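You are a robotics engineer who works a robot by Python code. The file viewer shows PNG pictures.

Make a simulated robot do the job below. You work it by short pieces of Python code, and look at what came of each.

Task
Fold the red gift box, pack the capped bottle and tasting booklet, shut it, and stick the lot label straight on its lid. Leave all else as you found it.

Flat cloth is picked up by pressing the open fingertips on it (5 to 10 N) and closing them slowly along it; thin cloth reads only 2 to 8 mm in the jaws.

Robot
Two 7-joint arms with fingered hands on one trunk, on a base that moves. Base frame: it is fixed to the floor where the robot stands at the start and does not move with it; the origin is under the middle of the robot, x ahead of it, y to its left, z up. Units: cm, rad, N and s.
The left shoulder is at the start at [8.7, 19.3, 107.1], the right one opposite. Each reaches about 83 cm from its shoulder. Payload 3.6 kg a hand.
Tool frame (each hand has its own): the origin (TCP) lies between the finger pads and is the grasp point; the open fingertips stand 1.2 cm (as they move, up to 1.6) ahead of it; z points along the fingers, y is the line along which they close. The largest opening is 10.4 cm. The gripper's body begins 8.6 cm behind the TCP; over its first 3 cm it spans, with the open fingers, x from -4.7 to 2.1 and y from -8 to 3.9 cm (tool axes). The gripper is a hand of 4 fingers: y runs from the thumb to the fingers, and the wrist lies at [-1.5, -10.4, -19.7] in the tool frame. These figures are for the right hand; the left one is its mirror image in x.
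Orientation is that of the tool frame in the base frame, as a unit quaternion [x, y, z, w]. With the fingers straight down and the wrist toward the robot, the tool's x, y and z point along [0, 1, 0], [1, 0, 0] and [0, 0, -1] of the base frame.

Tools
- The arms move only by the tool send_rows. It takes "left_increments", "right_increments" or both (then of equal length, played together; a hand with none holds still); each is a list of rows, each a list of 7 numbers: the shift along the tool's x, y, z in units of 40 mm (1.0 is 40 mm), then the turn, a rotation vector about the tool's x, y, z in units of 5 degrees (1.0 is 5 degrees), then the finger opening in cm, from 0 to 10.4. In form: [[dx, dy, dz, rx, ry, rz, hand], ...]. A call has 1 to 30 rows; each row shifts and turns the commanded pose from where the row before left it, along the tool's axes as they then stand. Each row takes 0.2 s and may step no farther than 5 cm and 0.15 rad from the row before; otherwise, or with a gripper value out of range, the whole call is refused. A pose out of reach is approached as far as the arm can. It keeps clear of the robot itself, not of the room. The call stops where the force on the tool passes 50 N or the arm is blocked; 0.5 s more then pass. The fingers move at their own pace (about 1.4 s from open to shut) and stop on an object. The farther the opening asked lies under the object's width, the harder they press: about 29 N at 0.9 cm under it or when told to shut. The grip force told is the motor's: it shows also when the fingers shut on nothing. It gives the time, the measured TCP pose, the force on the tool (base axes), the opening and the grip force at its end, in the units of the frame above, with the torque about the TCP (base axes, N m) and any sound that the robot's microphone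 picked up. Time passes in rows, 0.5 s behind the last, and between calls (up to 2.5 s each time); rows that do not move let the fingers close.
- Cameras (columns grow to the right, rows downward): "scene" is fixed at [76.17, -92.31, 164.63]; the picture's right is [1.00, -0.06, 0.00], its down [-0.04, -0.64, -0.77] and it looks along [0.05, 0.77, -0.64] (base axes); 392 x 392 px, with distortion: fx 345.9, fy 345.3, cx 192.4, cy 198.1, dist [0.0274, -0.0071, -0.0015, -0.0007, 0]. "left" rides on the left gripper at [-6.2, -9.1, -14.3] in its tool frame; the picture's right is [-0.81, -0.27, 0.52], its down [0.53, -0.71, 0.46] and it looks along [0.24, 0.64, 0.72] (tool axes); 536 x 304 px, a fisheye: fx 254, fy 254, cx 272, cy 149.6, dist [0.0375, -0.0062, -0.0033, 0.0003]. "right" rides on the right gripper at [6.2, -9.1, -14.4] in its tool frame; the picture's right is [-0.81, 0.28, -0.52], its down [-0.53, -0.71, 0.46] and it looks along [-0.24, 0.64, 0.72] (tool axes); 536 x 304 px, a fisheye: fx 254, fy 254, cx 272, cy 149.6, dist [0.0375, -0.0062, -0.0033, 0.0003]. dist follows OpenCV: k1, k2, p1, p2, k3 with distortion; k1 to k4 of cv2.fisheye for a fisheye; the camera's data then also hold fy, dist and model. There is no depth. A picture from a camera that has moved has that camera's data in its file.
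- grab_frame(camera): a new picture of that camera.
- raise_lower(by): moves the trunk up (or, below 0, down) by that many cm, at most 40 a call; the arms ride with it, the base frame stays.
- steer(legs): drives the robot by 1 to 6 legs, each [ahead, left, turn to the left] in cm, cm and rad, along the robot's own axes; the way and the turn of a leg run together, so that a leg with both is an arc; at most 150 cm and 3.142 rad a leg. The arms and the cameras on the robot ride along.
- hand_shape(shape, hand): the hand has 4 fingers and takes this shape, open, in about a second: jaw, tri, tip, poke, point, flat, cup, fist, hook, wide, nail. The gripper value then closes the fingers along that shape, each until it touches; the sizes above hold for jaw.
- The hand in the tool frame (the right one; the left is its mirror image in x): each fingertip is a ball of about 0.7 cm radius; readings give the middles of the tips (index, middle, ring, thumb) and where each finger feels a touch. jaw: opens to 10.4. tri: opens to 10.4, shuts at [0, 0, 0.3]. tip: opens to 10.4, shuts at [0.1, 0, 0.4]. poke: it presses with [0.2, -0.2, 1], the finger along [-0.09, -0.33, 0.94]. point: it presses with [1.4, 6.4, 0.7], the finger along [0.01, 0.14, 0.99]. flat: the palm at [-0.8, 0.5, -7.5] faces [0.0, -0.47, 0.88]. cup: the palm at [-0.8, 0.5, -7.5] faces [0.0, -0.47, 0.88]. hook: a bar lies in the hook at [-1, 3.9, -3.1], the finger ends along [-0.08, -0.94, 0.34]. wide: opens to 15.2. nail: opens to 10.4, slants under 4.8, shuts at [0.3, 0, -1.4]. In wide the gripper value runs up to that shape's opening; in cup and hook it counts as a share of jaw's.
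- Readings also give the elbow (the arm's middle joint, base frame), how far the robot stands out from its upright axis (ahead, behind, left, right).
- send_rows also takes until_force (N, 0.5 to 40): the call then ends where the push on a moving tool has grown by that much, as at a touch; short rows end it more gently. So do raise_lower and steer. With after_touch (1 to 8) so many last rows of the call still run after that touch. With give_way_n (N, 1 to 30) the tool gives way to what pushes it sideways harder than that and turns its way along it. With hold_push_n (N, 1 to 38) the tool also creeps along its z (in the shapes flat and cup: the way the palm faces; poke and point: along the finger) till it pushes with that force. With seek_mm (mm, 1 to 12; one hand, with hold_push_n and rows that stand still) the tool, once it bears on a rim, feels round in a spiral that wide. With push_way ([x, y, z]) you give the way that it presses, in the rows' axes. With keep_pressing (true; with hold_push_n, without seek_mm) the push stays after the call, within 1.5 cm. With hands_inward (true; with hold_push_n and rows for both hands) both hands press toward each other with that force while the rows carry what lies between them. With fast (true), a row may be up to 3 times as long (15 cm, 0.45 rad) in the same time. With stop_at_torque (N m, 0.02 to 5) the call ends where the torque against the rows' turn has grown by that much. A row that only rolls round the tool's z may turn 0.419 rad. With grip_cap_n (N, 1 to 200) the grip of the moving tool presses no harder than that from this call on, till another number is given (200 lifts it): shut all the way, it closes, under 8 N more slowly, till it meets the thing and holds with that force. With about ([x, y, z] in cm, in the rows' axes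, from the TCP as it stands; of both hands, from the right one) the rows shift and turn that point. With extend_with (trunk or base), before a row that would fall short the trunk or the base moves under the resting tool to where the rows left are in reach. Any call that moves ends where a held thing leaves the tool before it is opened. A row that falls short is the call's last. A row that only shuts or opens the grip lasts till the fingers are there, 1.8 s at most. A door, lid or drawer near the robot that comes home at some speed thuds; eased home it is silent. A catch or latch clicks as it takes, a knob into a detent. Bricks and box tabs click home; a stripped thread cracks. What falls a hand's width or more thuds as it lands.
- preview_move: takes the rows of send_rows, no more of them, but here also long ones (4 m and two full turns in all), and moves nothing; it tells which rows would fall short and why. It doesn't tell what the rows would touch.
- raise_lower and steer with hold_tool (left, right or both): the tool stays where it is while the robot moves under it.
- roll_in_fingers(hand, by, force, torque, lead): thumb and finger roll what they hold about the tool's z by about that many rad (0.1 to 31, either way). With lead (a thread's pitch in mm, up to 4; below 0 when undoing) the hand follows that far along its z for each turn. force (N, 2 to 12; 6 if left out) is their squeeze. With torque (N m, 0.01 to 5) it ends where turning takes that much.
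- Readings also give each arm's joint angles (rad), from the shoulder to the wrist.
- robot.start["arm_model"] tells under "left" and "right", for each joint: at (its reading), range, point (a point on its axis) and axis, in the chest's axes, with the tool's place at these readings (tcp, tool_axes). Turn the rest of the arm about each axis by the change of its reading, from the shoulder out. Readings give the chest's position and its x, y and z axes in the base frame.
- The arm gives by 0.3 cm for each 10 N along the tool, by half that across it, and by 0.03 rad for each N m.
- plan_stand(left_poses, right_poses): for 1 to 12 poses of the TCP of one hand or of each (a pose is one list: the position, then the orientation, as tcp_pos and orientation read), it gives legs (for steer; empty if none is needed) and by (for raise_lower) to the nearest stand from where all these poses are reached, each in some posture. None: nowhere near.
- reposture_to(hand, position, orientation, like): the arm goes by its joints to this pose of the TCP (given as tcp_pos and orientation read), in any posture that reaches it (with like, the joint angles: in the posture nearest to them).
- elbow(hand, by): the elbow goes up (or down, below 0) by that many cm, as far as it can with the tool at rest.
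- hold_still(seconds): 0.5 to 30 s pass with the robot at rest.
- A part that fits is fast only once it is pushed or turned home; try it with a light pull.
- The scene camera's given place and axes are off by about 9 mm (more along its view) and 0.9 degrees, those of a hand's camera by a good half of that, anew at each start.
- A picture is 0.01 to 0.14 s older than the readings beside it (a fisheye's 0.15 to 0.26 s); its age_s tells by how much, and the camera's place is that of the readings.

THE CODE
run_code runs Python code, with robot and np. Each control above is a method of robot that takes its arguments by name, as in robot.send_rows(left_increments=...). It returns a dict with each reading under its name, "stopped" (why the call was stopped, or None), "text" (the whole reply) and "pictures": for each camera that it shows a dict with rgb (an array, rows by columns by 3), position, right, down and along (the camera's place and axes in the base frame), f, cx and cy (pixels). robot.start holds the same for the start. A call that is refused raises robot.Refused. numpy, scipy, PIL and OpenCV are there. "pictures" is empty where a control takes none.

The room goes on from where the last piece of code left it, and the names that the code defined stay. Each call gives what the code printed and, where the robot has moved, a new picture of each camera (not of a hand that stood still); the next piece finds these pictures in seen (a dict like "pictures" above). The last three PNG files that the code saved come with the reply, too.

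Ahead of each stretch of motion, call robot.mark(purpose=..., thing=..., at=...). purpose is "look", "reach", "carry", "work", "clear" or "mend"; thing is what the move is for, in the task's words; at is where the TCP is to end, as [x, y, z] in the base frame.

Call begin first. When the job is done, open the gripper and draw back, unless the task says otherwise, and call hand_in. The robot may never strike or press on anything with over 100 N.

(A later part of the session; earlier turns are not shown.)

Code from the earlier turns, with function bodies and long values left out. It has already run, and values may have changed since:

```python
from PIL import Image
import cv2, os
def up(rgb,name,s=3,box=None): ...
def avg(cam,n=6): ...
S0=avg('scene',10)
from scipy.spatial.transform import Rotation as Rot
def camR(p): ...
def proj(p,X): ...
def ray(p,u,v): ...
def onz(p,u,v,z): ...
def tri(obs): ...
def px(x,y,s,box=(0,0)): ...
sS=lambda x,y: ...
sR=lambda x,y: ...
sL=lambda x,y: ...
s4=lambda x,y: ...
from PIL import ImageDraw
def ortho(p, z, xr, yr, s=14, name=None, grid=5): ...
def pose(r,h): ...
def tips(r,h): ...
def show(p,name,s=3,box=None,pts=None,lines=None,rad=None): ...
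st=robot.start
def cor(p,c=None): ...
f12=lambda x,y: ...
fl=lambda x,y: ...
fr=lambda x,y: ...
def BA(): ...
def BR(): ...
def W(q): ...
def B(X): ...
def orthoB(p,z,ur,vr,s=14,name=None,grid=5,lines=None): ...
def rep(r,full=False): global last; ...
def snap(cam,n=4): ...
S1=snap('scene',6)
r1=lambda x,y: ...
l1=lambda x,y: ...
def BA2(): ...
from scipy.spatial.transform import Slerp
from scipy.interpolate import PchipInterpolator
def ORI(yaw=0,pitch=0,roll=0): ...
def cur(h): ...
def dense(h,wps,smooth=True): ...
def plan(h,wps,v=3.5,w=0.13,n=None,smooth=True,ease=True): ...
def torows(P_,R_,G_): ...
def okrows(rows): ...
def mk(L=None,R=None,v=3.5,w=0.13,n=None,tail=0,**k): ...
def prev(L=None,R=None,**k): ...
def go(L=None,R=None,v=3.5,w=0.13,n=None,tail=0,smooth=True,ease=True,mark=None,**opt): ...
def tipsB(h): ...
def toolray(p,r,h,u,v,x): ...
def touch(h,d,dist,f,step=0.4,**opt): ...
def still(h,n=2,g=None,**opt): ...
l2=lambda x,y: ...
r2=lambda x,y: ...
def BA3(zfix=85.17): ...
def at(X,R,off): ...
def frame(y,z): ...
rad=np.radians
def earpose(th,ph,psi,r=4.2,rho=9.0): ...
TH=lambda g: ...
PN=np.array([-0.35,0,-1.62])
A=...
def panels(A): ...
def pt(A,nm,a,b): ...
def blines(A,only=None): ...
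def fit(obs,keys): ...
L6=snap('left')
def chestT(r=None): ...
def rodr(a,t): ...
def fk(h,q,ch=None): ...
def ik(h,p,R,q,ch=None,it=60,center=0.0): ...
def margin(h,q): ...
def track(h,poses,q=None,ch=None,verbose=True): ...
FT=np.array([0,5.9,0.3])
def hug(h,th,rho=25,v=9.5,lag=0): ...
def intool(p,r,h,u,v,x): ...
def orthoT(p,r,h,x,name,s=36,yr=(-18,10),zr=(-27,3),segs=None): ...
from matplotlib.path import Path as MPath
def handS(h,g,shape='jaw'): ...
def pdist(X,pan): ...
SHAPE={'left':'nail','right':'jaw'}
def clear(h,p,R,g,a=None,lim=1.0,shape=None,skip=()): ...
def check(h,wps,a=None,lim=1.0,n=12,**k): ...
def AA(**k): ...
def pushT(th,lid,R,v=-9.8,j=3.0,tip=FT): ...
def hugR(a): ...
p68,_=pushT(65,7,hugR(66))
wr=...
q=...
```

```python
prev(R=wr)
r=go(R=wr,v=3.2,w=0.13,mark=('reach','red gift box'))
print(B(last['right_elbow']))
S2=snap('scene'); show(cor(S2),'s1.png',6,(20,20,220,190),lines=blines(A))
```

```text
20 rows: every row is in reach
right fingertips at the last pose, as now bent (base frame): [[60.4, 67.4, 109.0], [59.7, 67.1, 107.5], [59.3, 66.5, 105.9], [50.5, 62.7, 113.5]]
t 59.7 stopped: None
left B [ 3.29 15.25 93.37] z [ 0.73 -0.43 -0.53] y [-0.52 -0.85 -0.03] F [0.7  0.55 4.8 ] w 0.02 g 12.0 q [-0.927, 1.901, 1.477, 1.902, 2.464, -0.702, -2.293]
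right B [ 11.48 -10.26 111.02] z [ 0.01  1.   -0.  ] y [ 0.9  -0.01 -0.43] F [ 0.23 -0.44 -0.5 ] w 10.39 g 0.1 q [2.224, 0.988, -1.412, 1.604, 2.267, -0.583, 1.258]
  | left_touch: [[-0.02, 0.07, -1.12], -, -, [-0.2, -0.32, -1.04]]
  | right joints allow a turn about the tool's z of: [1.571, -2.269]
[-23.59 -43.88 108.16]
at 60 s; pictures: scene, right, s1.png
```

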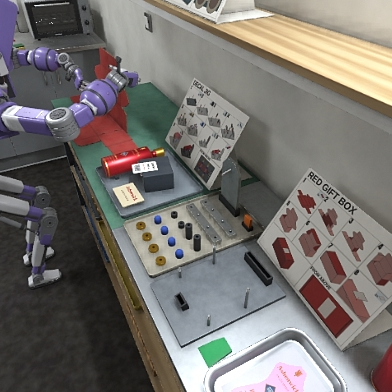

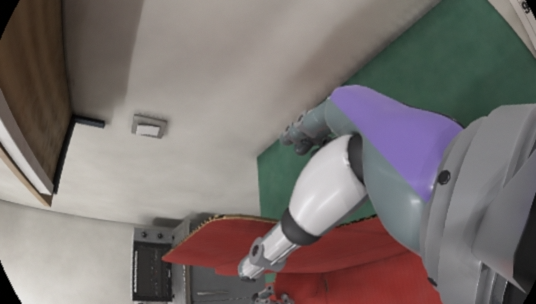

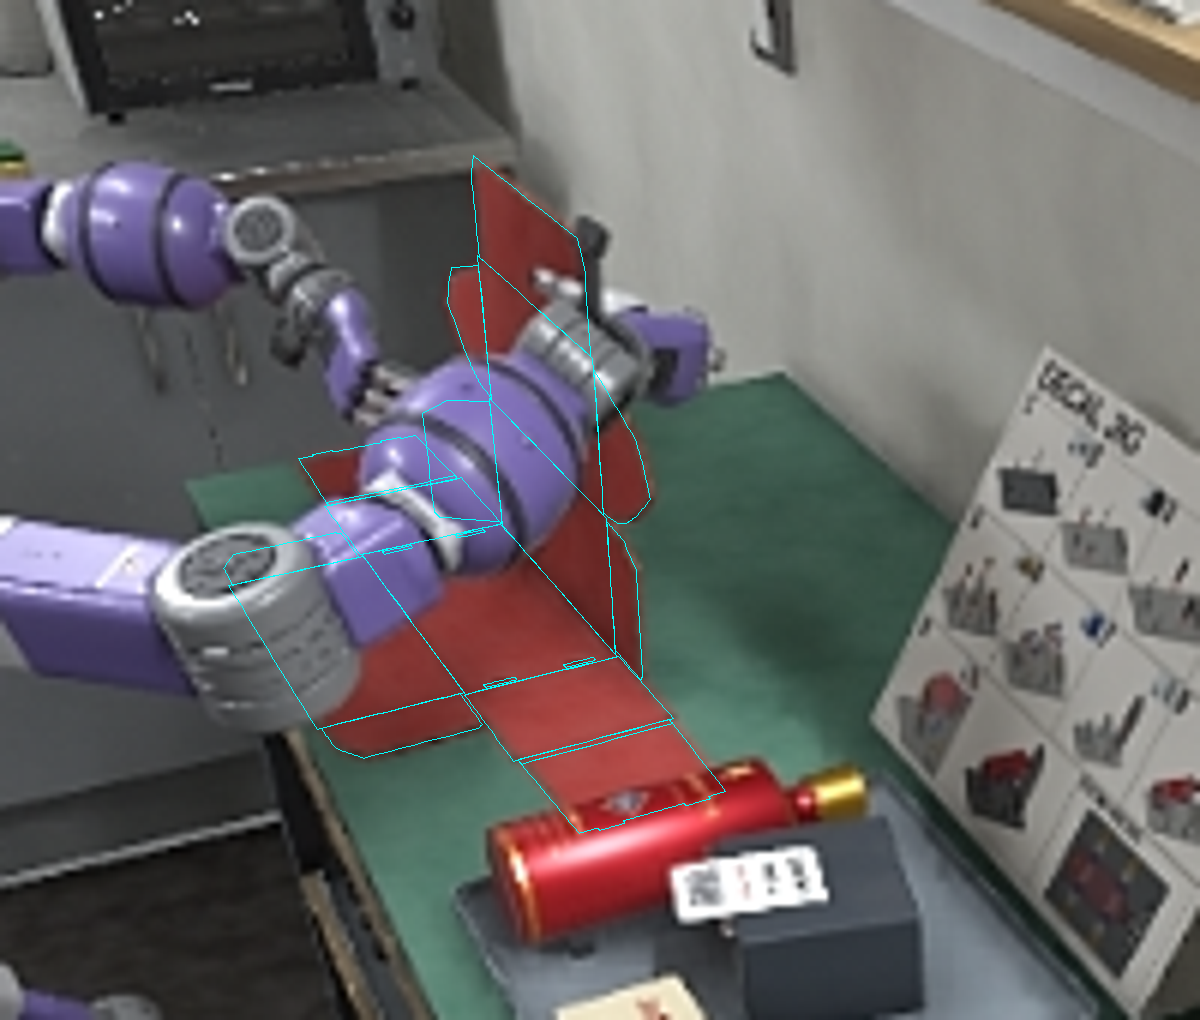

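```python
CMD={'left':None,'right':None}
_cur=cur
def cur(h):
    p,R=_cur(h)
    if CMD[h] is not None and np.linalg.norm(last[h+'_force'])>3 and (CMD[h].inv()*R).magnitude()<0.08: R=CMD[h]
    return p,R
_go=go
def go(L=None,R=None,**k):
    ends={h:dense(h,x)[1][-1] for h,x in(('left',L),('right',R)) if x is not None}
    r=_go(L,R,**k)
    for h in ends: CMD[h]=None if r['stopped'] else ends[h]
    return r
def about_v(p,R,c,deg):
    Q=Rot.from_rotvec([0,-rad(deg),0]); return np.array(c)+Q.apply(np.array(p)-c),Q*R
p,R=cur('left'); c=np.array([5.65,0,85.2]); X=p+R.apply(PN)
X1=about_v(X,R,c,-10)[0];X2=about_v(X,R,c,-20)[0]; R2_=about_v(X,R,c,-12)[1]
Rh=ORI(-90,1)
w1=[(at(X1,about_v(X,R,c,-6)[1],PN),about_v(X,R,c,-6)[1],0),(at(X2,R2_,PN),R2_,0)]
p2=at(X2,R2_,PN)
w2=[(p2+[0.2,0.6,0],R2_,4.4),(p2+[-2.5,5,3],ORI(-72,20,28),6),([-0.6,28,92],ORI(-85,5,5),7.5),([-0.8,31.4,86.9],Rh,7.5)]
print(X2); check('left',w1+w2,a=AA(Bk=65,BL=40),n=10); prev(L=w1+w2)
```

```text
[ 5.16 16.05 94.67]
0 [ 3.29 15.25 93.37] err 0.0 mar 0.30 {}
1 [ 6.29 15.25 93.84] err 0.0 mar 0.30 {'BL:thumbtip': -0.8, 'BL:thumb': -0.3}
2 [ 6.53 15.54 93.84] err 0.0 mar 0.29 {'BL:thumbtip': -0.2}
3 [ 6.49 16.15 93.97] err 0.0 mar 0.31 {'BL:thumbtip': 0.9}
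4 [ 6.01 17.03 94.85] err 0.0 mar 0.35 {}
5 [ 5.18 18.23 96.02] err 0.0 mar 0.44 {}
6 [ 4.17 19.74 96.79] err 0.0 mar 0.57 {}
7 [ 2.68 21.92 96.33] err 0.0 mar 0.56 {}
8 [ 0.44 25.24 94.28] err 0.0 mar 0.51 {}
9 [-0.65 28.49 91.48] err 0.0 mar 0.47 {}
10 [-0.8 31.4 86.9] err 0.0 mar 0.46 {'sL:indextip': 0.9, 'iL:thumbtip': 0.6, 'iL:indextip': 0.7, 'table:thumbtip': 0.9}
17 rows: every row is in reach
left fingertips at the last pose, as now bent (base frame): [[26.6, 96.8, 88.1], [27.4, 98.0, 92.4], [28.8, 98.9, 93.1], [26.0, 98.0, 88.0]]
at 60 s; pictures: scene
```

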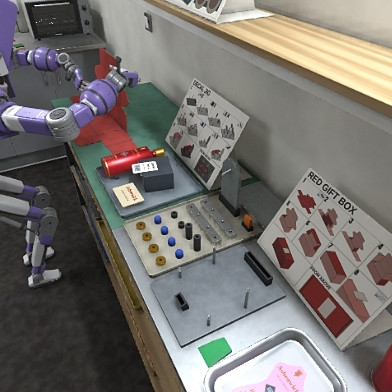

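```python
def plan(h,wps,v=3.5,w=0.13,n=None,smooth=True,ease=True):
    Ps,Rs,Gs=dense(h,wps)
    c=[max(np.linalg.norm(Ps[i+1]-Ps[i])/v,(Rs[i].inv()*Rs[i+1]).magnitude()/w,abs(Gs[i+1]-Gs[i])/1.6,1e-3,wps[i][3] if len(wps[i])>3 else 0) for i in range(len(Ps)-1)]
    T=np.r_[0,np.cumsum(c)]; tot=T[-1]
    need=int(np.ceil(tot+(1.4 if ease and tot>1.5 else 0)))
    if n is None: return max(need,1)
    wt=np.ones(n)
    if ease and n>=4: wt[0]=wt[-1]=.45; wt[1]=wt[-2]=.85
    t=np.r_[0,np.cumsum(wt)]; t=np.clip(t/t[-1]*tot,0,tot)
    P_=PchipInterpolator(T,Ps)(t) if smooth and len(Ps)>2 else np.stack([np.interp(t,T,Ps[:,k]) for k in range(3)],1)
    return P_,Slerp(T,Rs)(t),np.interp(t,T,Gs)
w1=[(*w,2) for w in w1]
r=go(L=w1+w2,v=3,tail=1,mark=('reach','red gift box'))
print(last['left_fingertips'],tipsB('left'))
S2=snap('scene'); L6=snap('left'); show(cor(S2),'s1.png',6,(20,20,220,190),lines=blines(AA(Bk=63,lid=5,BL=35))); show(cor(L6),'s2.png',3,lines=blines(AA(Bk=63,lid=5,BL=35)))
```

```text
t 64.9 stopped: None
left B [-0.77 31.45 86.49] z [-0.01 -0.02 -1.  ] y [-0.   -1.    0.02] F [-0.44 -0.23  0.9 ] w 7.68 g 0.1 q [-0.661, 1.988, 1.11, 1.443, 2.386, -1.293, -1.463]
right B [ 11.37 -10.33 110.98] z [ 0.  1. -0.] y [ 0.9  -0.   -0.43] F [-0.44 -0.23  0.  ] w 10.1 g 0.0 q [2.222, 0.991, -1.412, 1.607, 2.267, -0.583, 1.258]
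  | right_touch: [[1.02, 3.4, -4.65], -, -, -]
  | left joints allow a turn about the tool's z of: [1.92, -3.84]
[[-0.07, 4.48, 0.41], [0.79, -0.44, -4.76], [2.48, -0.65, -5.48], [0.0, -4.49, 0.33]] [[-0.84 26.96 86.17]
 [ 0.06 31.98 91.24]
 [ 1.75 32.2  91.94]
 [-0.76 35.93 86.07]]
at 65 s; pictures: scene, left, s1.png, s2.png
```

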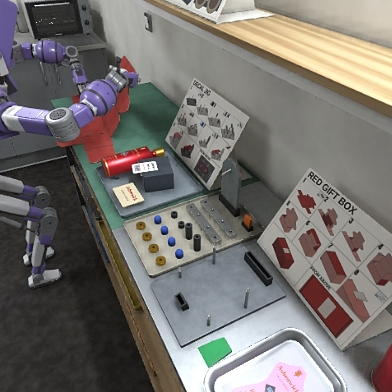

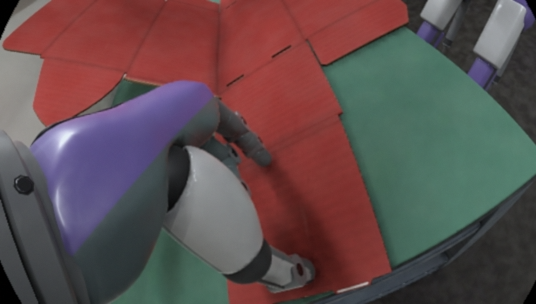

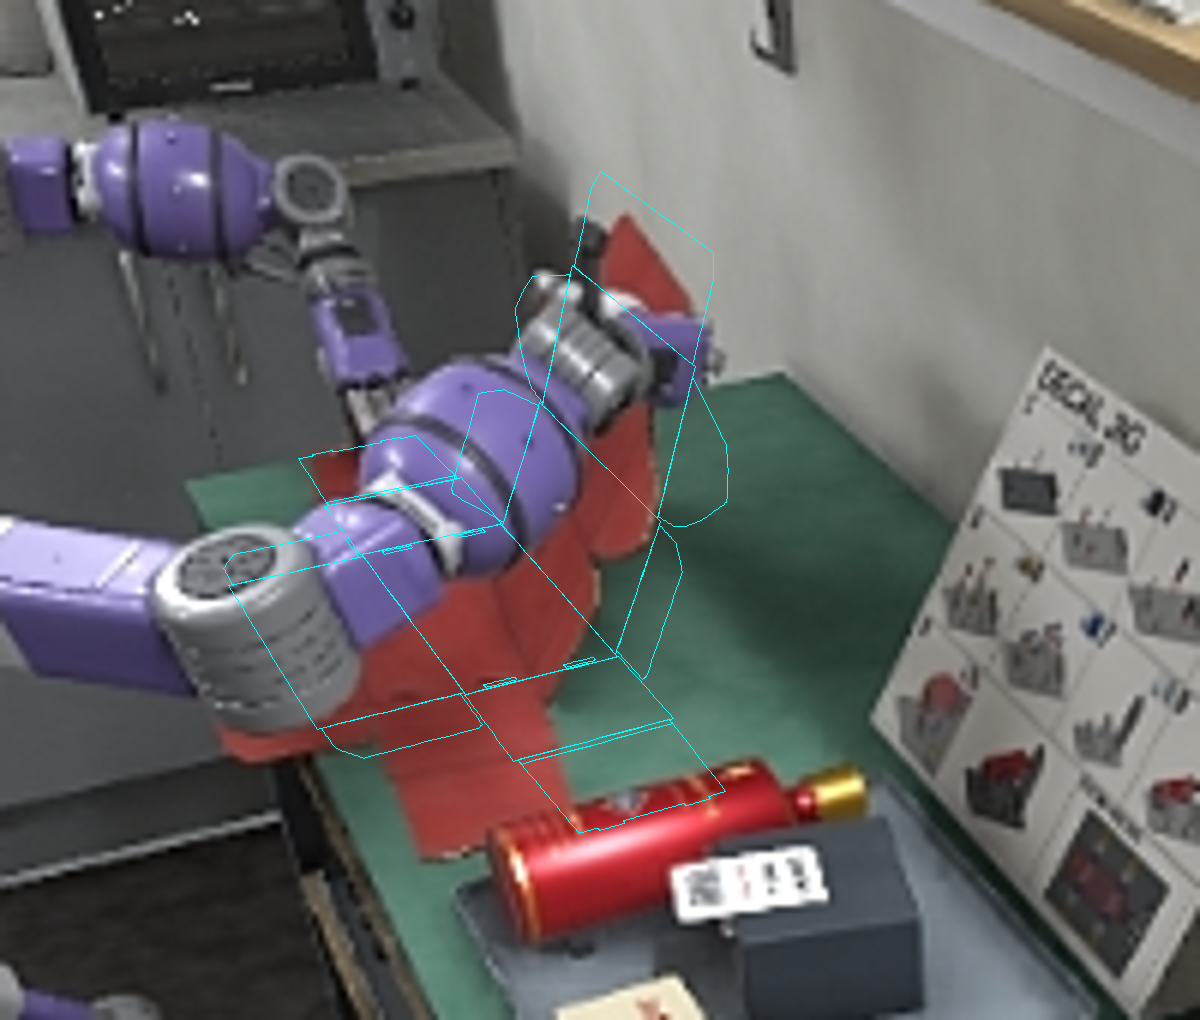

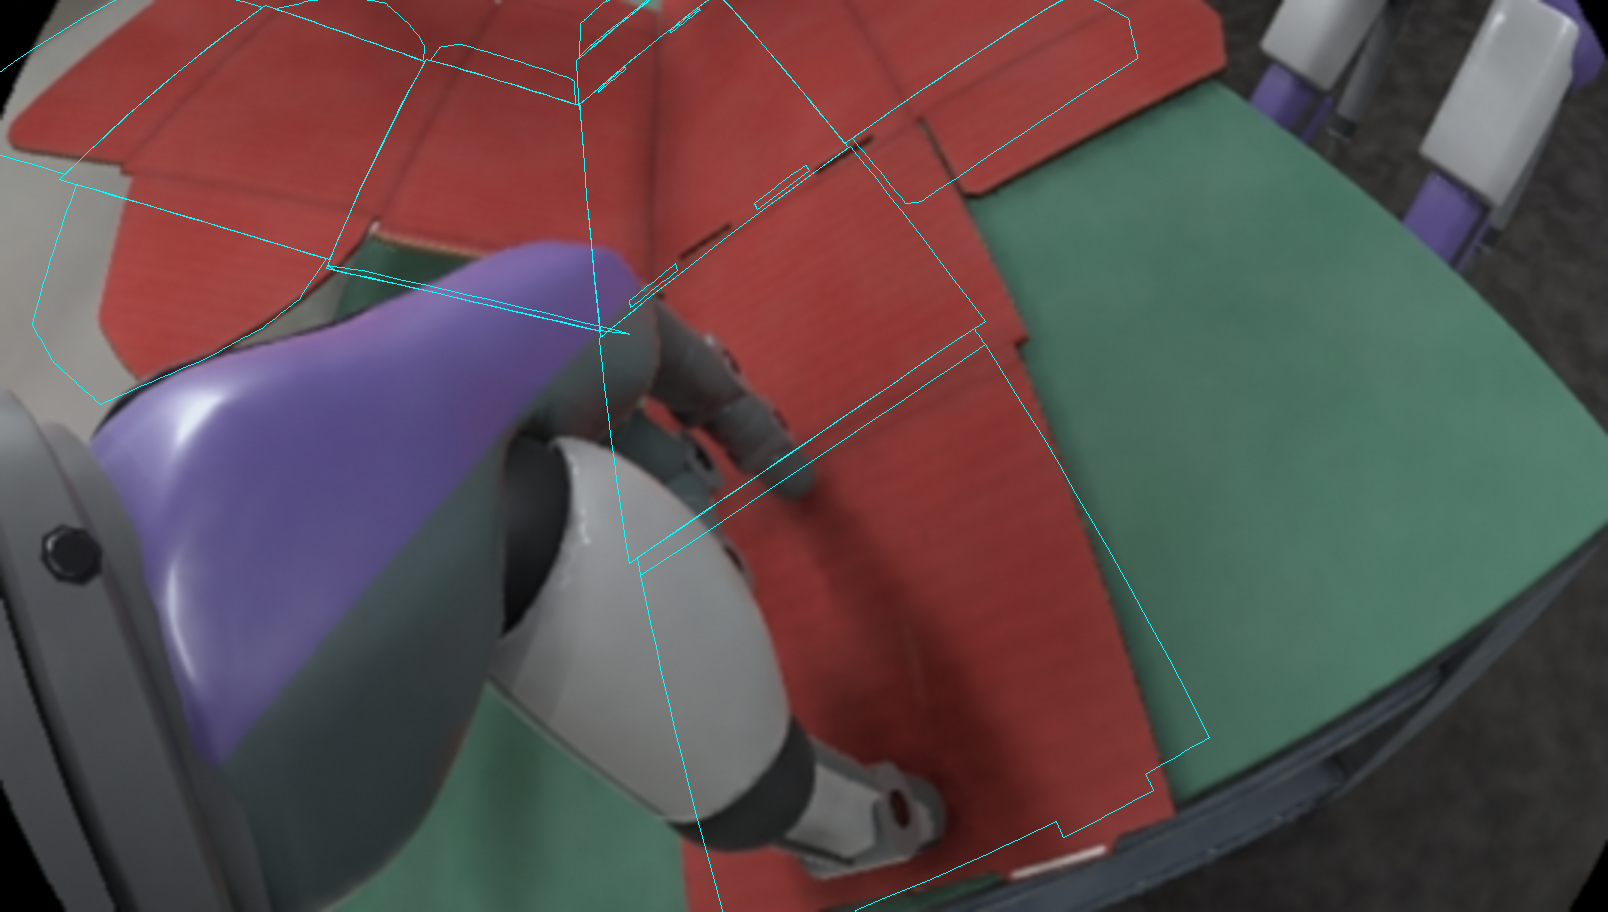

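```python
l6=lambda x,y:(L6,*px(x,y,3)); s6=lambda x,y:(S2,*px(x,y,6,(20,20)))
A.update(Bk=55,lid=3,BL=35)
fit([(*l6(706,241),'slot11',0,0),(*l6(846,154),'slot1-1',0,0),(*l6(1028,343),'oL',-6.3,11.45),(*l6(1059,862),'iL',-3.25,11.25),(*l6(1225,68),'FL',9.55,5.9),(*l6(373,232),'B',13.5,11.35),(*l6(124,172),'lid',13.18,11.9),(*l6(100,320),'dL',8.7,7.9),
 (*s6(424,860),'iR',-5.55,11.05),(*s6(400,696),'slot-1-1',0,0),(*s6(627,213),'tuck',11.6,8)],['du','dv','yaw','Bk','lid'])
R6=snap('right')
show(cor(S2),'s1.png',6,(20,20,220,190),lines=blines(A)); show(cor(L6),'s2.png',3,lines=blines(A)); show(cor(R6),'s3.png',3,lines=blines(A))
print(tipsB('right')); print(clear('right',*cur('right'),10.4,lim=2))
```

```text
{'du': -5.39, 'dv': 0.27, 'yaw': -8.84, 'Bk': 53.46, 'lid': 6.32} res [-0.1  0.  -0.2  0.2 -0.1 -3.1 -0.4  0.   1.3 -0.2  1.   0.3 -0.9  0.4 -2.5 -0.2 -1.4  0.6  0.8  0.4  0.3 -0.5]
[[ 16.65 -10.13 109.15]
 [ 16.24  -9.97 107.46]
 [ 15.52 -10.32 105.89]
 [  5.96 -10.09 113.5 ]]
{'lid:ring': 2.0, 'tuck:index': -0.5, 'tuck:ring': -0.2, 'tuck:indextip': 0.2, 'tuck:ringtip': 0.7, 'tuck:middle': 0.8, 'tuck:middletip': 1.2}
at 65 s; pictures: s1.png, s2.png, s3.png
```

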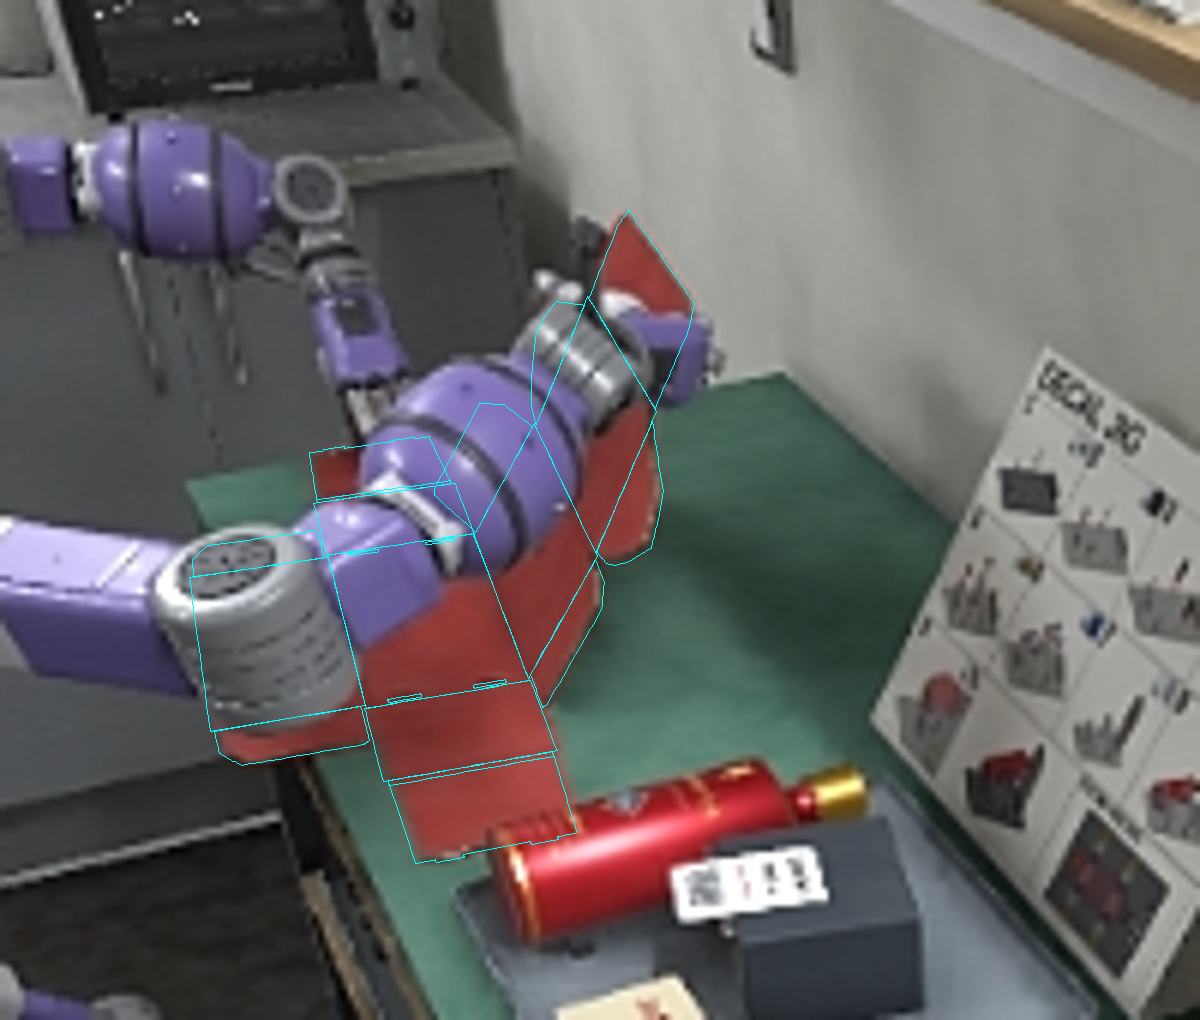

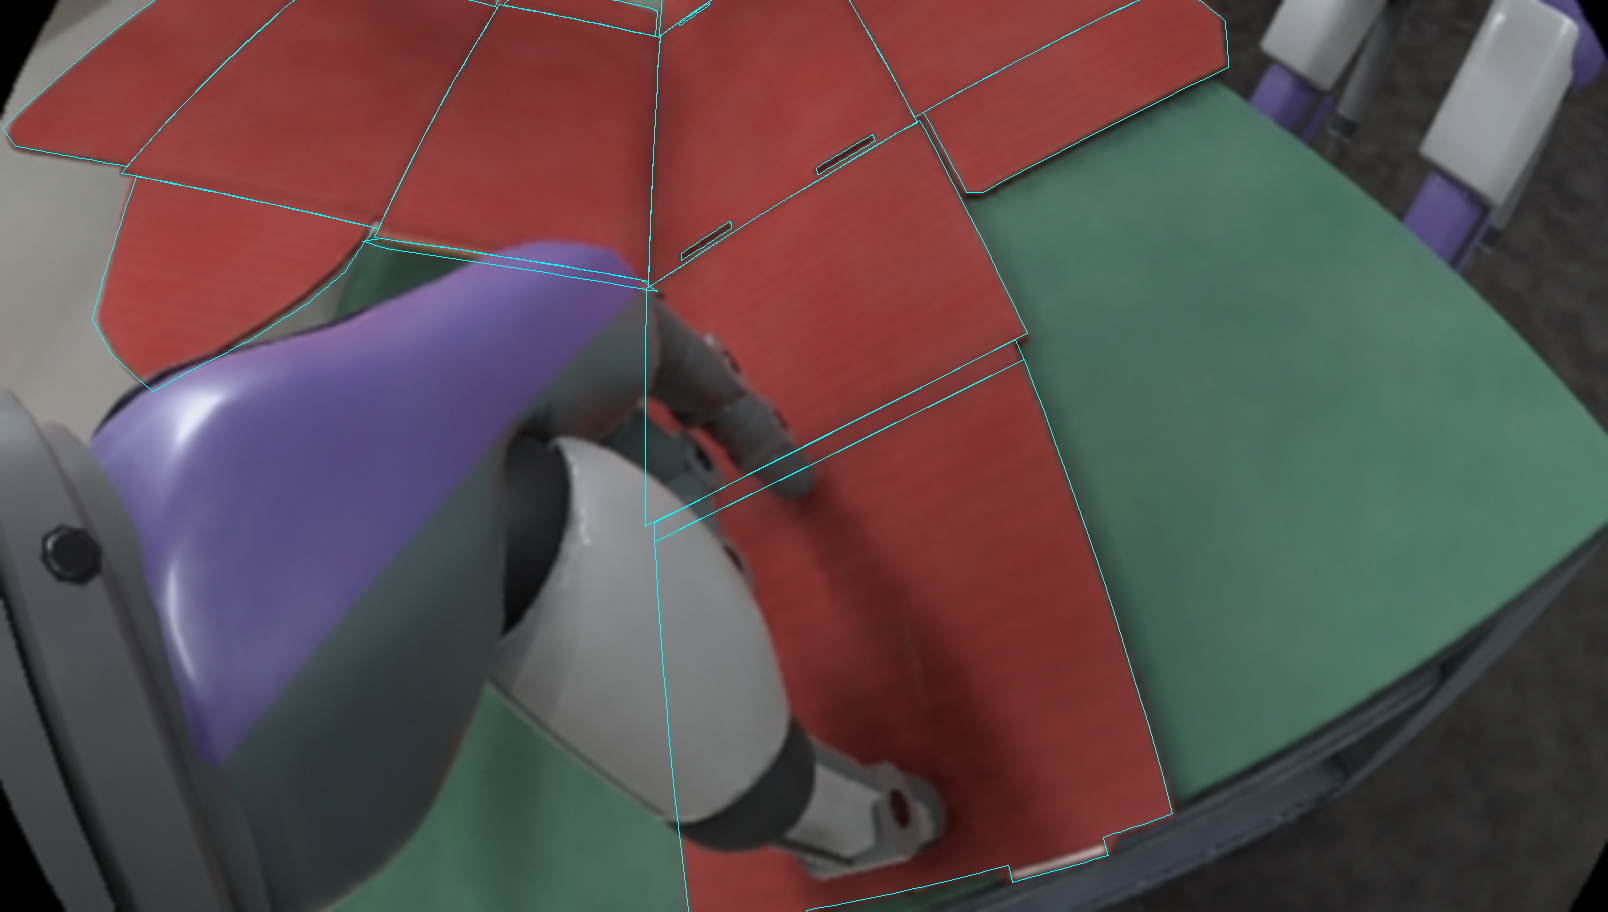

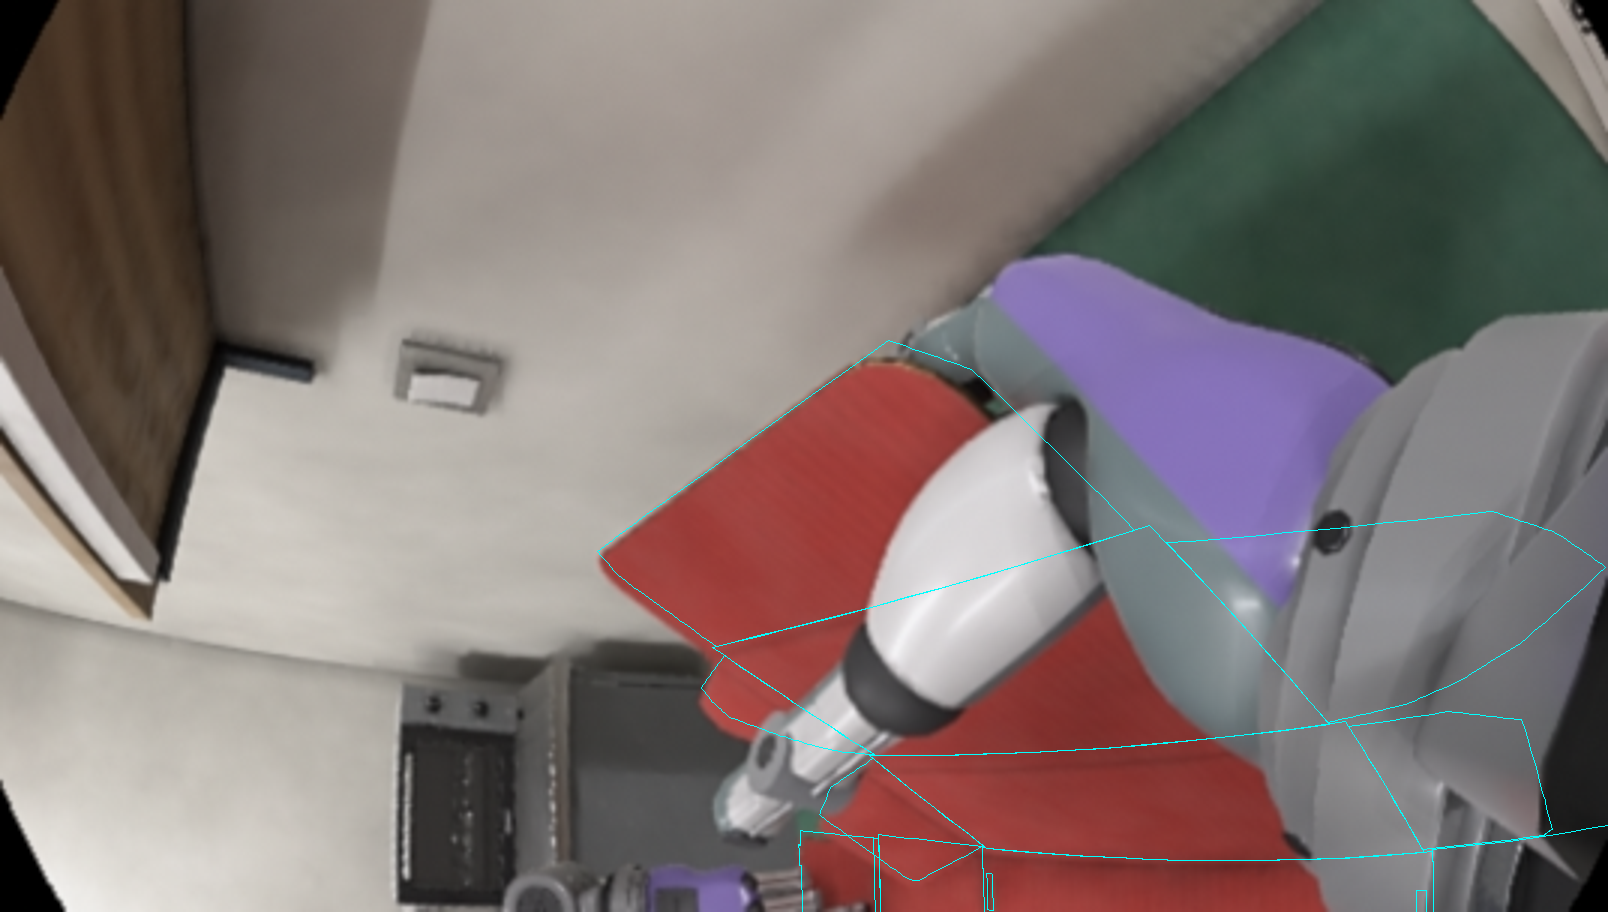

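```python
for q in [(16,6),(14,35),(11,60),(2,66)]:
    r_=BR().inv().apply(ray(cor(S1),*q)); o=B(cor(S1)['position']); print(q,[o+r_*(v-o[1])/r_[1] for v in (-12,0)])
def YW(): return Rot.from_euler('z',A['yaw'],degrees=True)
def bx(q): return np.array([A['du'],A['dv'],0])+YW().apply(np.array(q,float))
def xb(p): return YW().inv().apply(np.array(p,float)-[A['du'],A['dv'],0])
def pushT(th,lid,R,v=-9.8,j=2.2,tip=FT,off=0.8):
    a=AA(Bk=th,lid=lid); o,x,y,_=panels(a)['tuck']; n=np.cross(y,x); return at(o+v*x+j*y-off*n,R,tip),a
arc=[(54,6,hugR(64),3.0,1.4),(66,14,hugR(72),2.6,1.2),(82,21,frame([.95,.1,-.25],[-.15,1,-.1]),2.2,1.3),(98,24,frame([.85,.3,-.2],[-.4,.85,-.3]),2.2,1.4),(113,27,frame([.75,.55,-.05],[-.5,.6,-.55]),2.2,1.4),(127,28,frame([.6,.8,0.05],[-.5,.45,-.75]),2.2,1.4)]
q=None; warc=[]
for th,lid,R,j,off in arc:
    R=YW()*R; p,a=pushT(th,lid,R,j=j,off=off); warc.append((p,R,10.4)); q=track('right',[(p,R)],q); print('   ',clear('right',p,R,10.4,a),pt(a,'tuck',0,8))
prev(R=warc,v=2.5)
robot.mark(purpose='work',thing='red gift box',at=list(W([-0.8,31.4,86.1])))
touch('left',[0,0,-1],0.8,2,step=0.2)
still('left',4,hold_push_n=14,keep_pressing=True)
```

```text
(16, 6) [array([-24.34, -12.  , 139.19]), array([-23.28,   0.  , 137.18])]
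(14, 35) [array([-27.83, -12.  , 130.29]), array([-27.05,   0.  , 127.56])]
(11, 60) [array([-31.46, -12.  , 122.13]), array([-30.97,   0.  , 118.74])]
(2, 66) [array([-35.07, -12.  , 120.51]), array([-34.87,   0.  , 117.  ])]
right [  9.09 -12.2  109.14] err 0.00 margin 0.66 [ 1.96  1.11 -1.12  1.86  1.74 -0.55  1.75] elbow [-26.69 -46.18 104.63] wrist [ -3.86 -30.15 112.38]
    {'lid:ring': -0.1, 'lid:ringtip': -0.1, 'dR:ring': 0.2, 'dR:ringtip': 0.2, 'tuck:indextip': -0.5, 'tuck:ringtip': -0.0, 'tuck:index': 0.1, 'tuck:ring': 0.3, 'tuck:middletip': 0.7} [ 17.16  -3.24 111.59]
right [  1.85 -11.08 111.43] err 0.00 margin 0.35 [ 1.83  1.25 -0.95  2.17  1.47 -0.5   2.  ] elbow [-31.08 -48.33 104.4 ] wrist [-11.45 -28.96 113.24]
    {'lid:ringtip': -0.8, 'lid:ring': -0.2, 'dR:ringtip': -0.1, 'dR:ring': 0.0, 'tuck:ringtip': -0.6, 'tuck:indextip': -0.5, 'tuck:index': 0.1, 'tuck:ring': 0.3, 'tuck:middletip': 0.3} [  8.71  -1.92 115.14]
right [ -6.8  -10.44 111.97] err 0.00 margin 0.16 [ 1.75  1.43 -0.79  2.35  1.79 -0.53  1.72] elbow [-36.15 -49.96 106.02] wrist [-17.39 -29.88 115.14]
    {'lid:ringtip': -0.8, 'lid:ring': 0.3, 'lid:middletip': 0.7, 'dR:ringtip': 0.2, 'dR:ring': 0.6, 'tuck:ringtip': -0.8, 'tuck:middletip': 0.0, 'tuck:indextip': 0.4, 'tuck:index': 0.6, 'tuck:ring': 0.7} [ -2.13  -0.24 115.8 ]
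right [-14.08 -10.64 110.53] err 0.00 margin 0.16 [ 1.58  1.47 -0.51  2.35  2.23 -0.8   1.2 ] elbow [-37.83 -50.27 106.4 ] wrist [-18.96 -31.33 117.49]
    {'lid:ringtip': -0.7, 'lid:middletip': 0.8, 'dR:ringtip': 0.6, 'tuck:ringtip': -0.7, 'tuck:middletip': -0.1, 'tuck:indextip': 1.0} [-11.25   1.18 113.29]
right [-19.99 -11.17 106.31] err 0.00 margin 0.10 [ 1.38  1.51 -0.32  2.41  2.36 -0.95  0.72] elbow [-39.06 -50.44 106.8 ] wrist [-20.53 -30.74 117.12]
    {'lid:ringtip': -0.3, 'lid:middletip': 0.8, 'dR:ringtip': 1.0, 'tuck:ringtip': -0.3, 'tuck:middletip': 0.1, 'tuck:indextip': 0.9} [-18.71   2.34 108.41]
right [-23.71 -11.65 101.29] err 0.00 margin 0.00 [ 1.48  1.63 -0.56  2.51  2.43 -0.9   0.23] elbow [-41.57 -50.56 108.86] wrist [-22.14 -29.79 114.28]
    {'lid:ringtip': -0.0, 'lid:middletip': 0.8, 'tuck:ringtip': 0.0, 'tuck:middletip': 0.2, 'tuck:indextip': 0.8} [-23.84   3.14 102.64]
19 rows: every row is in reach
right fingertips at the last pose, as now bent (base frame): [[25.7, 54.0, 101.8], [27.0, 54.0, 100.6], [28.4, 53.5, 99.8], [22.0, 43.1, 100.7]]
t 66.0 stopped: stopped in row 3 (left hand): the force on the tool changed by as much as was asked; the commanded pose now lies on the row's line, as far along as the tool got
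left B [-0.77 31.4  86.46] z [-0.01 -0.02 -1.  ] y [-0.   -1.    0.02] F [0.25 0.54 0.9 ] w 7.7 g 0.1 q [-0.661, 1.988, 1.11, 1.445, 2.384, -1.292, -1.461]
right B [ 11.35 -10.33 110.98] z [ 0.  1. -0.] y [ 0.9  -0.   -0.43] F [ 0.56  0.73 -0.2 ] w 10.11 g 0.0 q [2.222, 0.991, -1.412, 1.606, 2.267, -0.583, 1.258]
  | left_touch: [-, -, -, [-0.43, -5.1, 1.12]]
  | right_touch: [[0.88, 3.15, -4.7], -, -, -]
  | left joints allow a turn about the tool's z of: [1.92, -4.014]
  | stopped in row 3 (left hand): the force on the tool changed by as much as was asked; the commanded pose now lies on the row's line, as far along as the tool got
t 67.3 stopped: None
left B [-0.57 31.21 86.38] z [ 0. -0. -1.] y [-0. -1.  0.] F [-0.06 -1.3  14.3 ] w 7.86 g 9.7 q [-0.658, 1.991, 1.105, 1.452, 2.372, -1.281, -1.452]
right B [ 11.34 -10.33 110.93] z [ 0.  1. -0.] y [ 0.9  -0.   -0.43] F [ 0.41 -0.3   0.  ] w 10.11 g 0.1 q [2.22, 0.99, -1.412, 1.606, 2.267, -0.583, 1.258]
  | left_mean force: [0.51, -0.71, 11.77]
  | left_still pressing with: 14
  | left_touch: [[-0.15, 4.78, 1.05], -, -, [-0.43, -5.23, 1.02]]
  | right_mean force: [0.33, -0.09, -0.16]
  | right_touch: [[0.89, 3.4, -4.73], -, -, -]
  | left joints allow a turn about the tool's z of: [1.92, -3.84]
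at 67 s; pictures: scene
```

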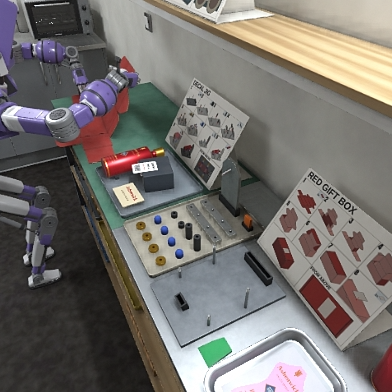

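```python
arc=[(56,8,hugR(66),3.2,1.4),(68,14,hugR(72),2.8,1.3),(82,21,frame([.93,.2,-.25],[-.25,1,-.1]),2.5,1.5),(98,24,frame([.8,.45,-.2],[-.5,.75,-.35]),2.5,1.5),(113,27,frame([.62,.72,-.05],[-.6,.5,-.6]),2.5,1.4)]
q=None; warc=[]
for th,lid,R,j,off in arc:
    R=YW()*R; p,a=pushT(th,lid,R,j=j,off=off); warc.append((p,R,10.4)); q=track('right',[(p,R)],q)
r=go(R=warc,v=2.2,w=0.1,tail=2,mark=('work','red gift box'))
a=AA(Bk=113,lid=27)
S2=snap('scene'); L6=snap('left'); show(cor(S2),'s1.png',6,(0,20,200,190),lines=blines(a)); show(cor(L6),'s2.png',3,lines=blines(a))
```

```text
right [  7.91 -12.02 109.94] err 0.00 margin 0.61 [ 1.98  1.14 -1.13  1.91  1.72 -0.53  1.77] elbow [-27.58 -46.51 105.01] wrist [ -5.15 -29.95 112.82]
right [  1.13 -10.97 111.89] err 0.00 margin 0.33 [ 1.84  1.27 -0.95  2.19  1.47 -0.5   2.02] elbow [-31.59 -48.36 104.71] wrist [-12.18 -28.85 113.7 ]
right [ -6.63 -11.   112.31] err 0.00 margin 0.27 [ 1.62  1.38 -0.65  2.25  2.04 -0.62  1.44] elbow [-35.21 -49.5  104.76] wrist [-15.31 -31.38 115.44]
right [-13.92 -11.38 110.76] err 0.00 margin 0.30 [ 1.43  1.19 -0.23  2.21  2.16 -1.15  1.17] elbow [-32.04 -47.94 100.61] wrist [-15.87 -32.19 118.73]
right [-19.55 -12.06 106.37] err 0.00 margin 0.24 [ 1.33  1.08 -0.1   2.27  2.21 -1.39  0.77] elbow [-30.79 -46.6   97.56] wrist [-16.72 -31.18 117.62]
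t 69.4 stopped: stopped in row 9 (left hand): the held thing left the tool; the commanded pose is now the measured one
left B [-0.64 31.16 86.38] z [-0. -0. -1.] y [-0. -1.  0.] F [ 0.38 -2.5  13.3 ] w 7.26 g 0.0 q [-0.663, 1.991, 1.103, 1.452, 2.374, -1.276, -1.456]
right B [ -0.52 -11.21 112.04] z [ 0.11  0.99 -0.02] y [ 0.95 -0.11 -0.3 ] F [ 0.55 -0.48 -0.5 ] w 10.38 g 0.1 q [2.477, 1.353, -1.653, 2.204, 1.714, -0.332, 1.845]
  | left_still pressing with: 14
  | left_touch: [[-0.33, 4.83, 1.12], -, -, [-0.21, -4.92, 1.14]]
  | right_touch: [[0.73, 4.1, -2.34], -, -, -]
  | right joints allow a turn about the tool's z of: [2.269, -0.349]
  | stopped in row 9 (left hand): the held thing left the tool; the commanded pose is now the measured one
at 69 s; pictures: scene, right, left, s1.png, s2.png
```

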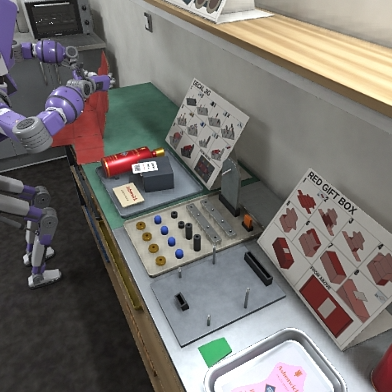

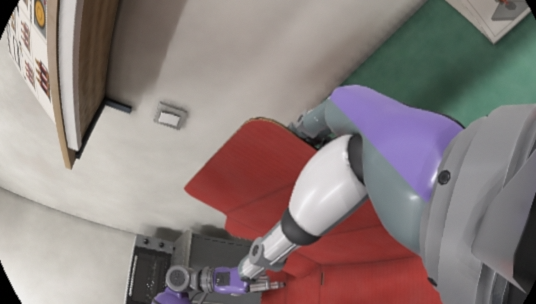

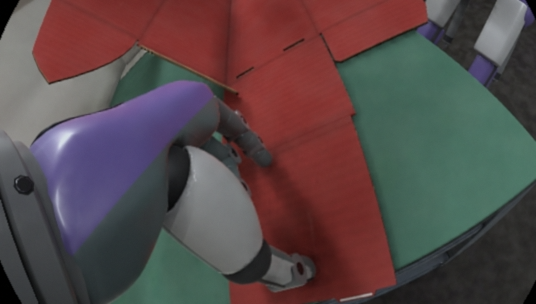

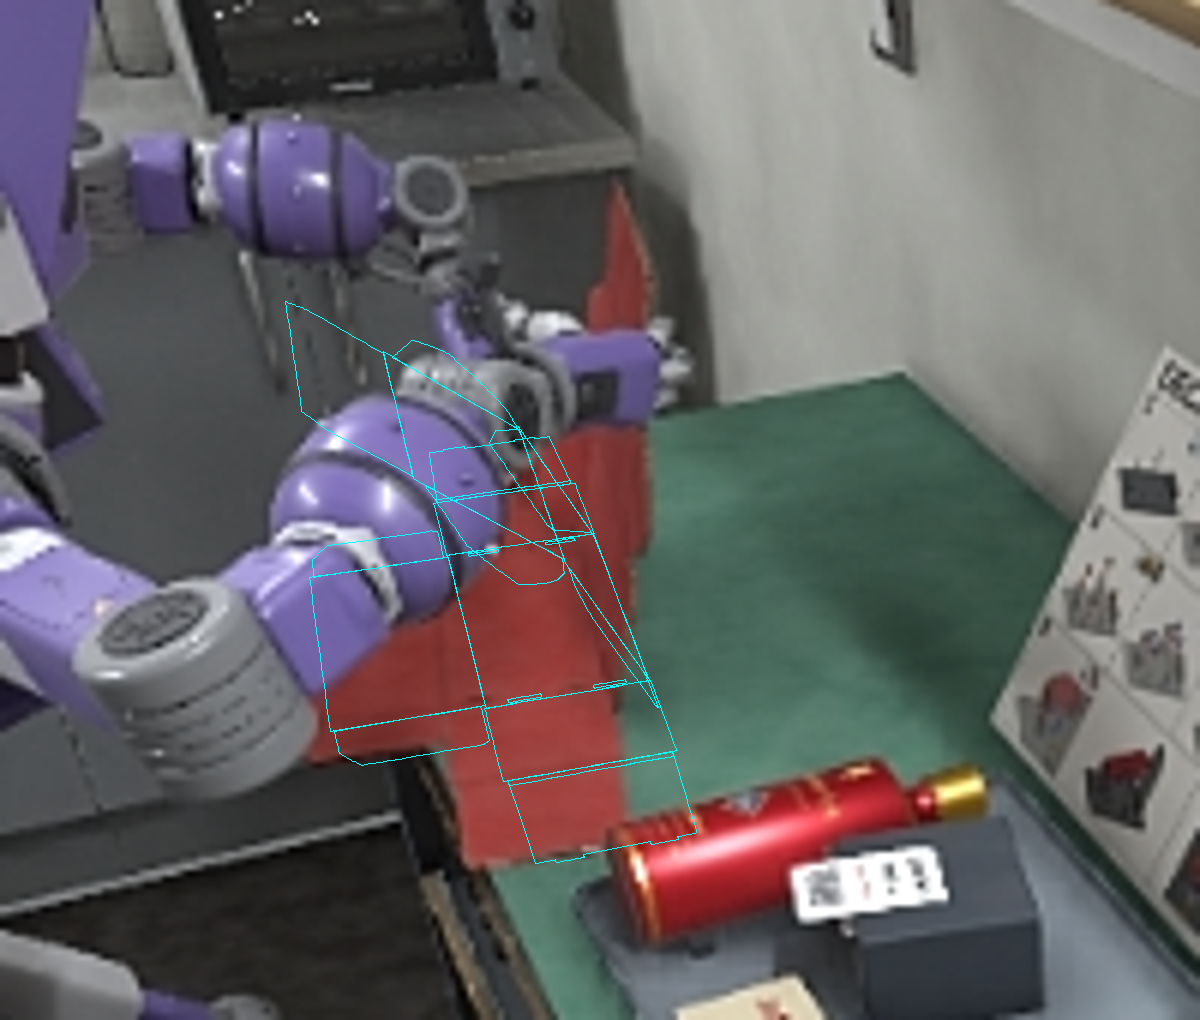

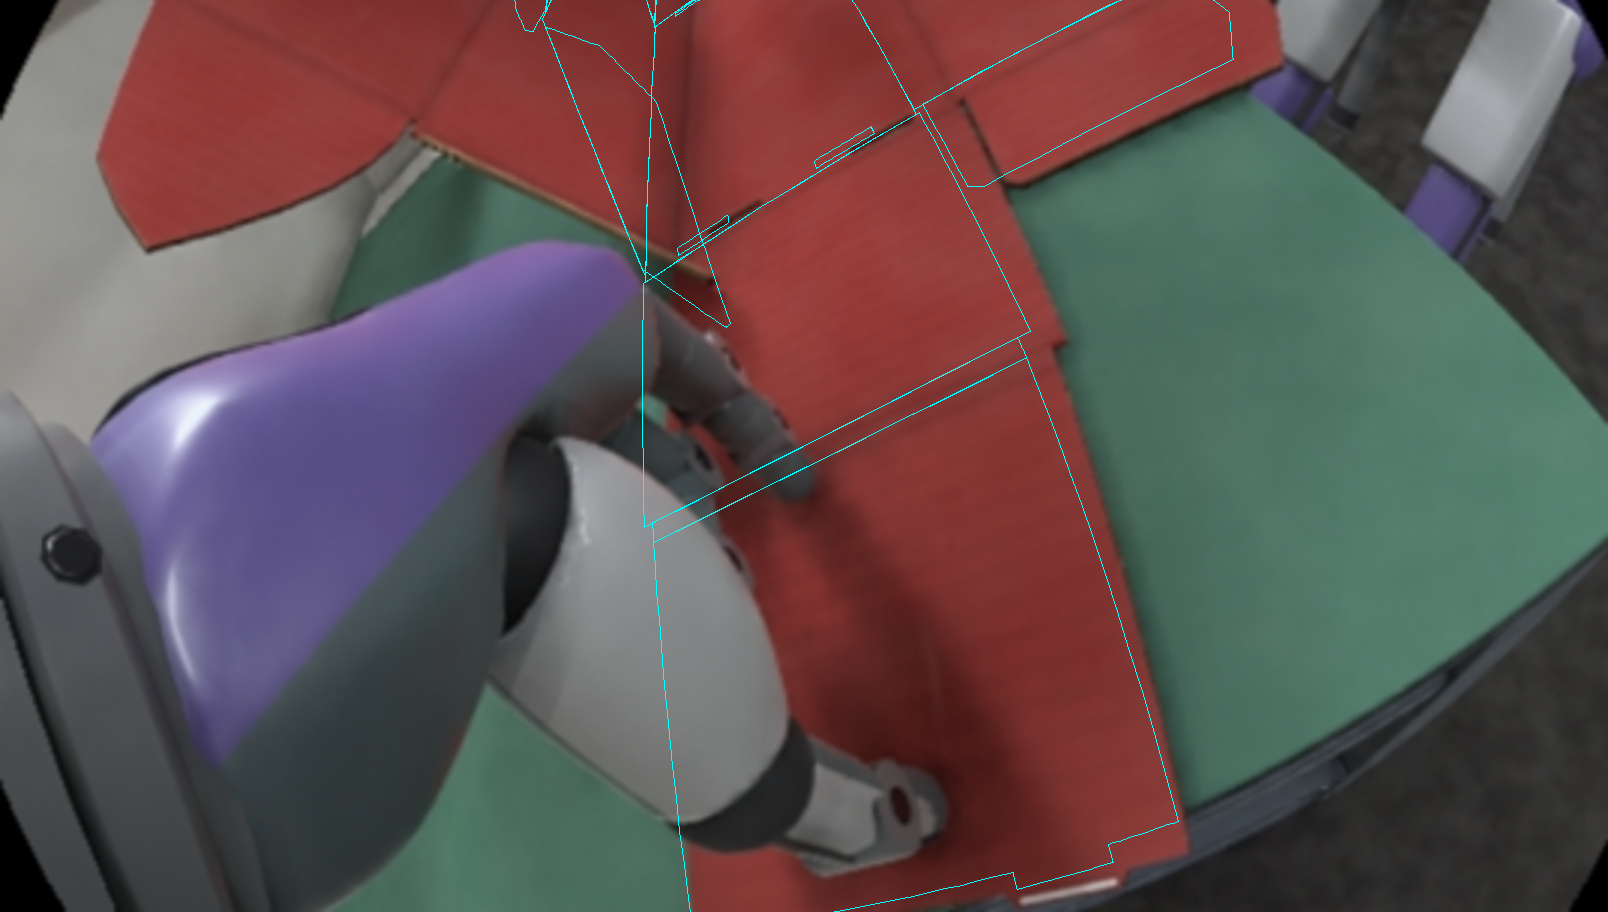

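```python
l6=lambda x,y:(L6,*px(x,y,3)); s6=lambda x,y:(S2,*px(x,y,6,(0,20)))
A.update(Bk=65,lid=12,yaw=-12,du=-7)
fit([(*l6(735,217),'slot11',0,0),(*l6(882,132),'slot1-1',0,0),(*l6(1068,344),'oL',-6.3,11.45),(*l6(1069,892),'iL',-3.25,11.25),(*l6(1284,66),'FL',9.55,5.9),(*l6(412,125),'B',13.5,11.35),(*l6(148,250),'dL',5.15,10.25),(*l6(1189,851),'iL',-5.55,11.05),(*l6(712,280),'BL',.8,5.9),
 (*s6(466,866),'iR',-5.55,11.05),(*s6(618,180),'tuck',11.6,8)],['du','dv','yaw','Bk','lid','BL'])
L7=snap('left');S3=snap('scene')
show(cor(S3),'s1.png',6,(0,20,200,190),lines=blines(A)); show(cor(L7),'s2.png',3,lines=blines(A))
print(np.abs(L7['rgb'].astype(int)-L6['rgb']).mean())
print([pt(A,'base',a,b) for a,b in[(-14.2,-6.2),(14.2,-6.2)]],pt(A,'iR',-5.5,11), last['left_torque'])
```

```text
{'du': -7.67, 'dv': 0.97, 'yaw': -12.39, 'Bk': 71.64, 'lid': 2.91, 'BL': 33.39} res [-0.3  0.  -0.1  0.5 -0.4 -2.3  0.2  0.3  0.8 -0.4 -0.3  0.  -0.4 -0.8  0.2  0.5 -3.4 -0.6 -0.3  0.9  0.9 -0.5]
2.897770604215763
[array([-16.77, -11.57,  85.17]), array([-10.67,  16.17,  85.17])] [-21.05 -34.33  85.17] [0.46, 0.26, 0.02]
at 69 s; pictures: s1.png, s2.png
```

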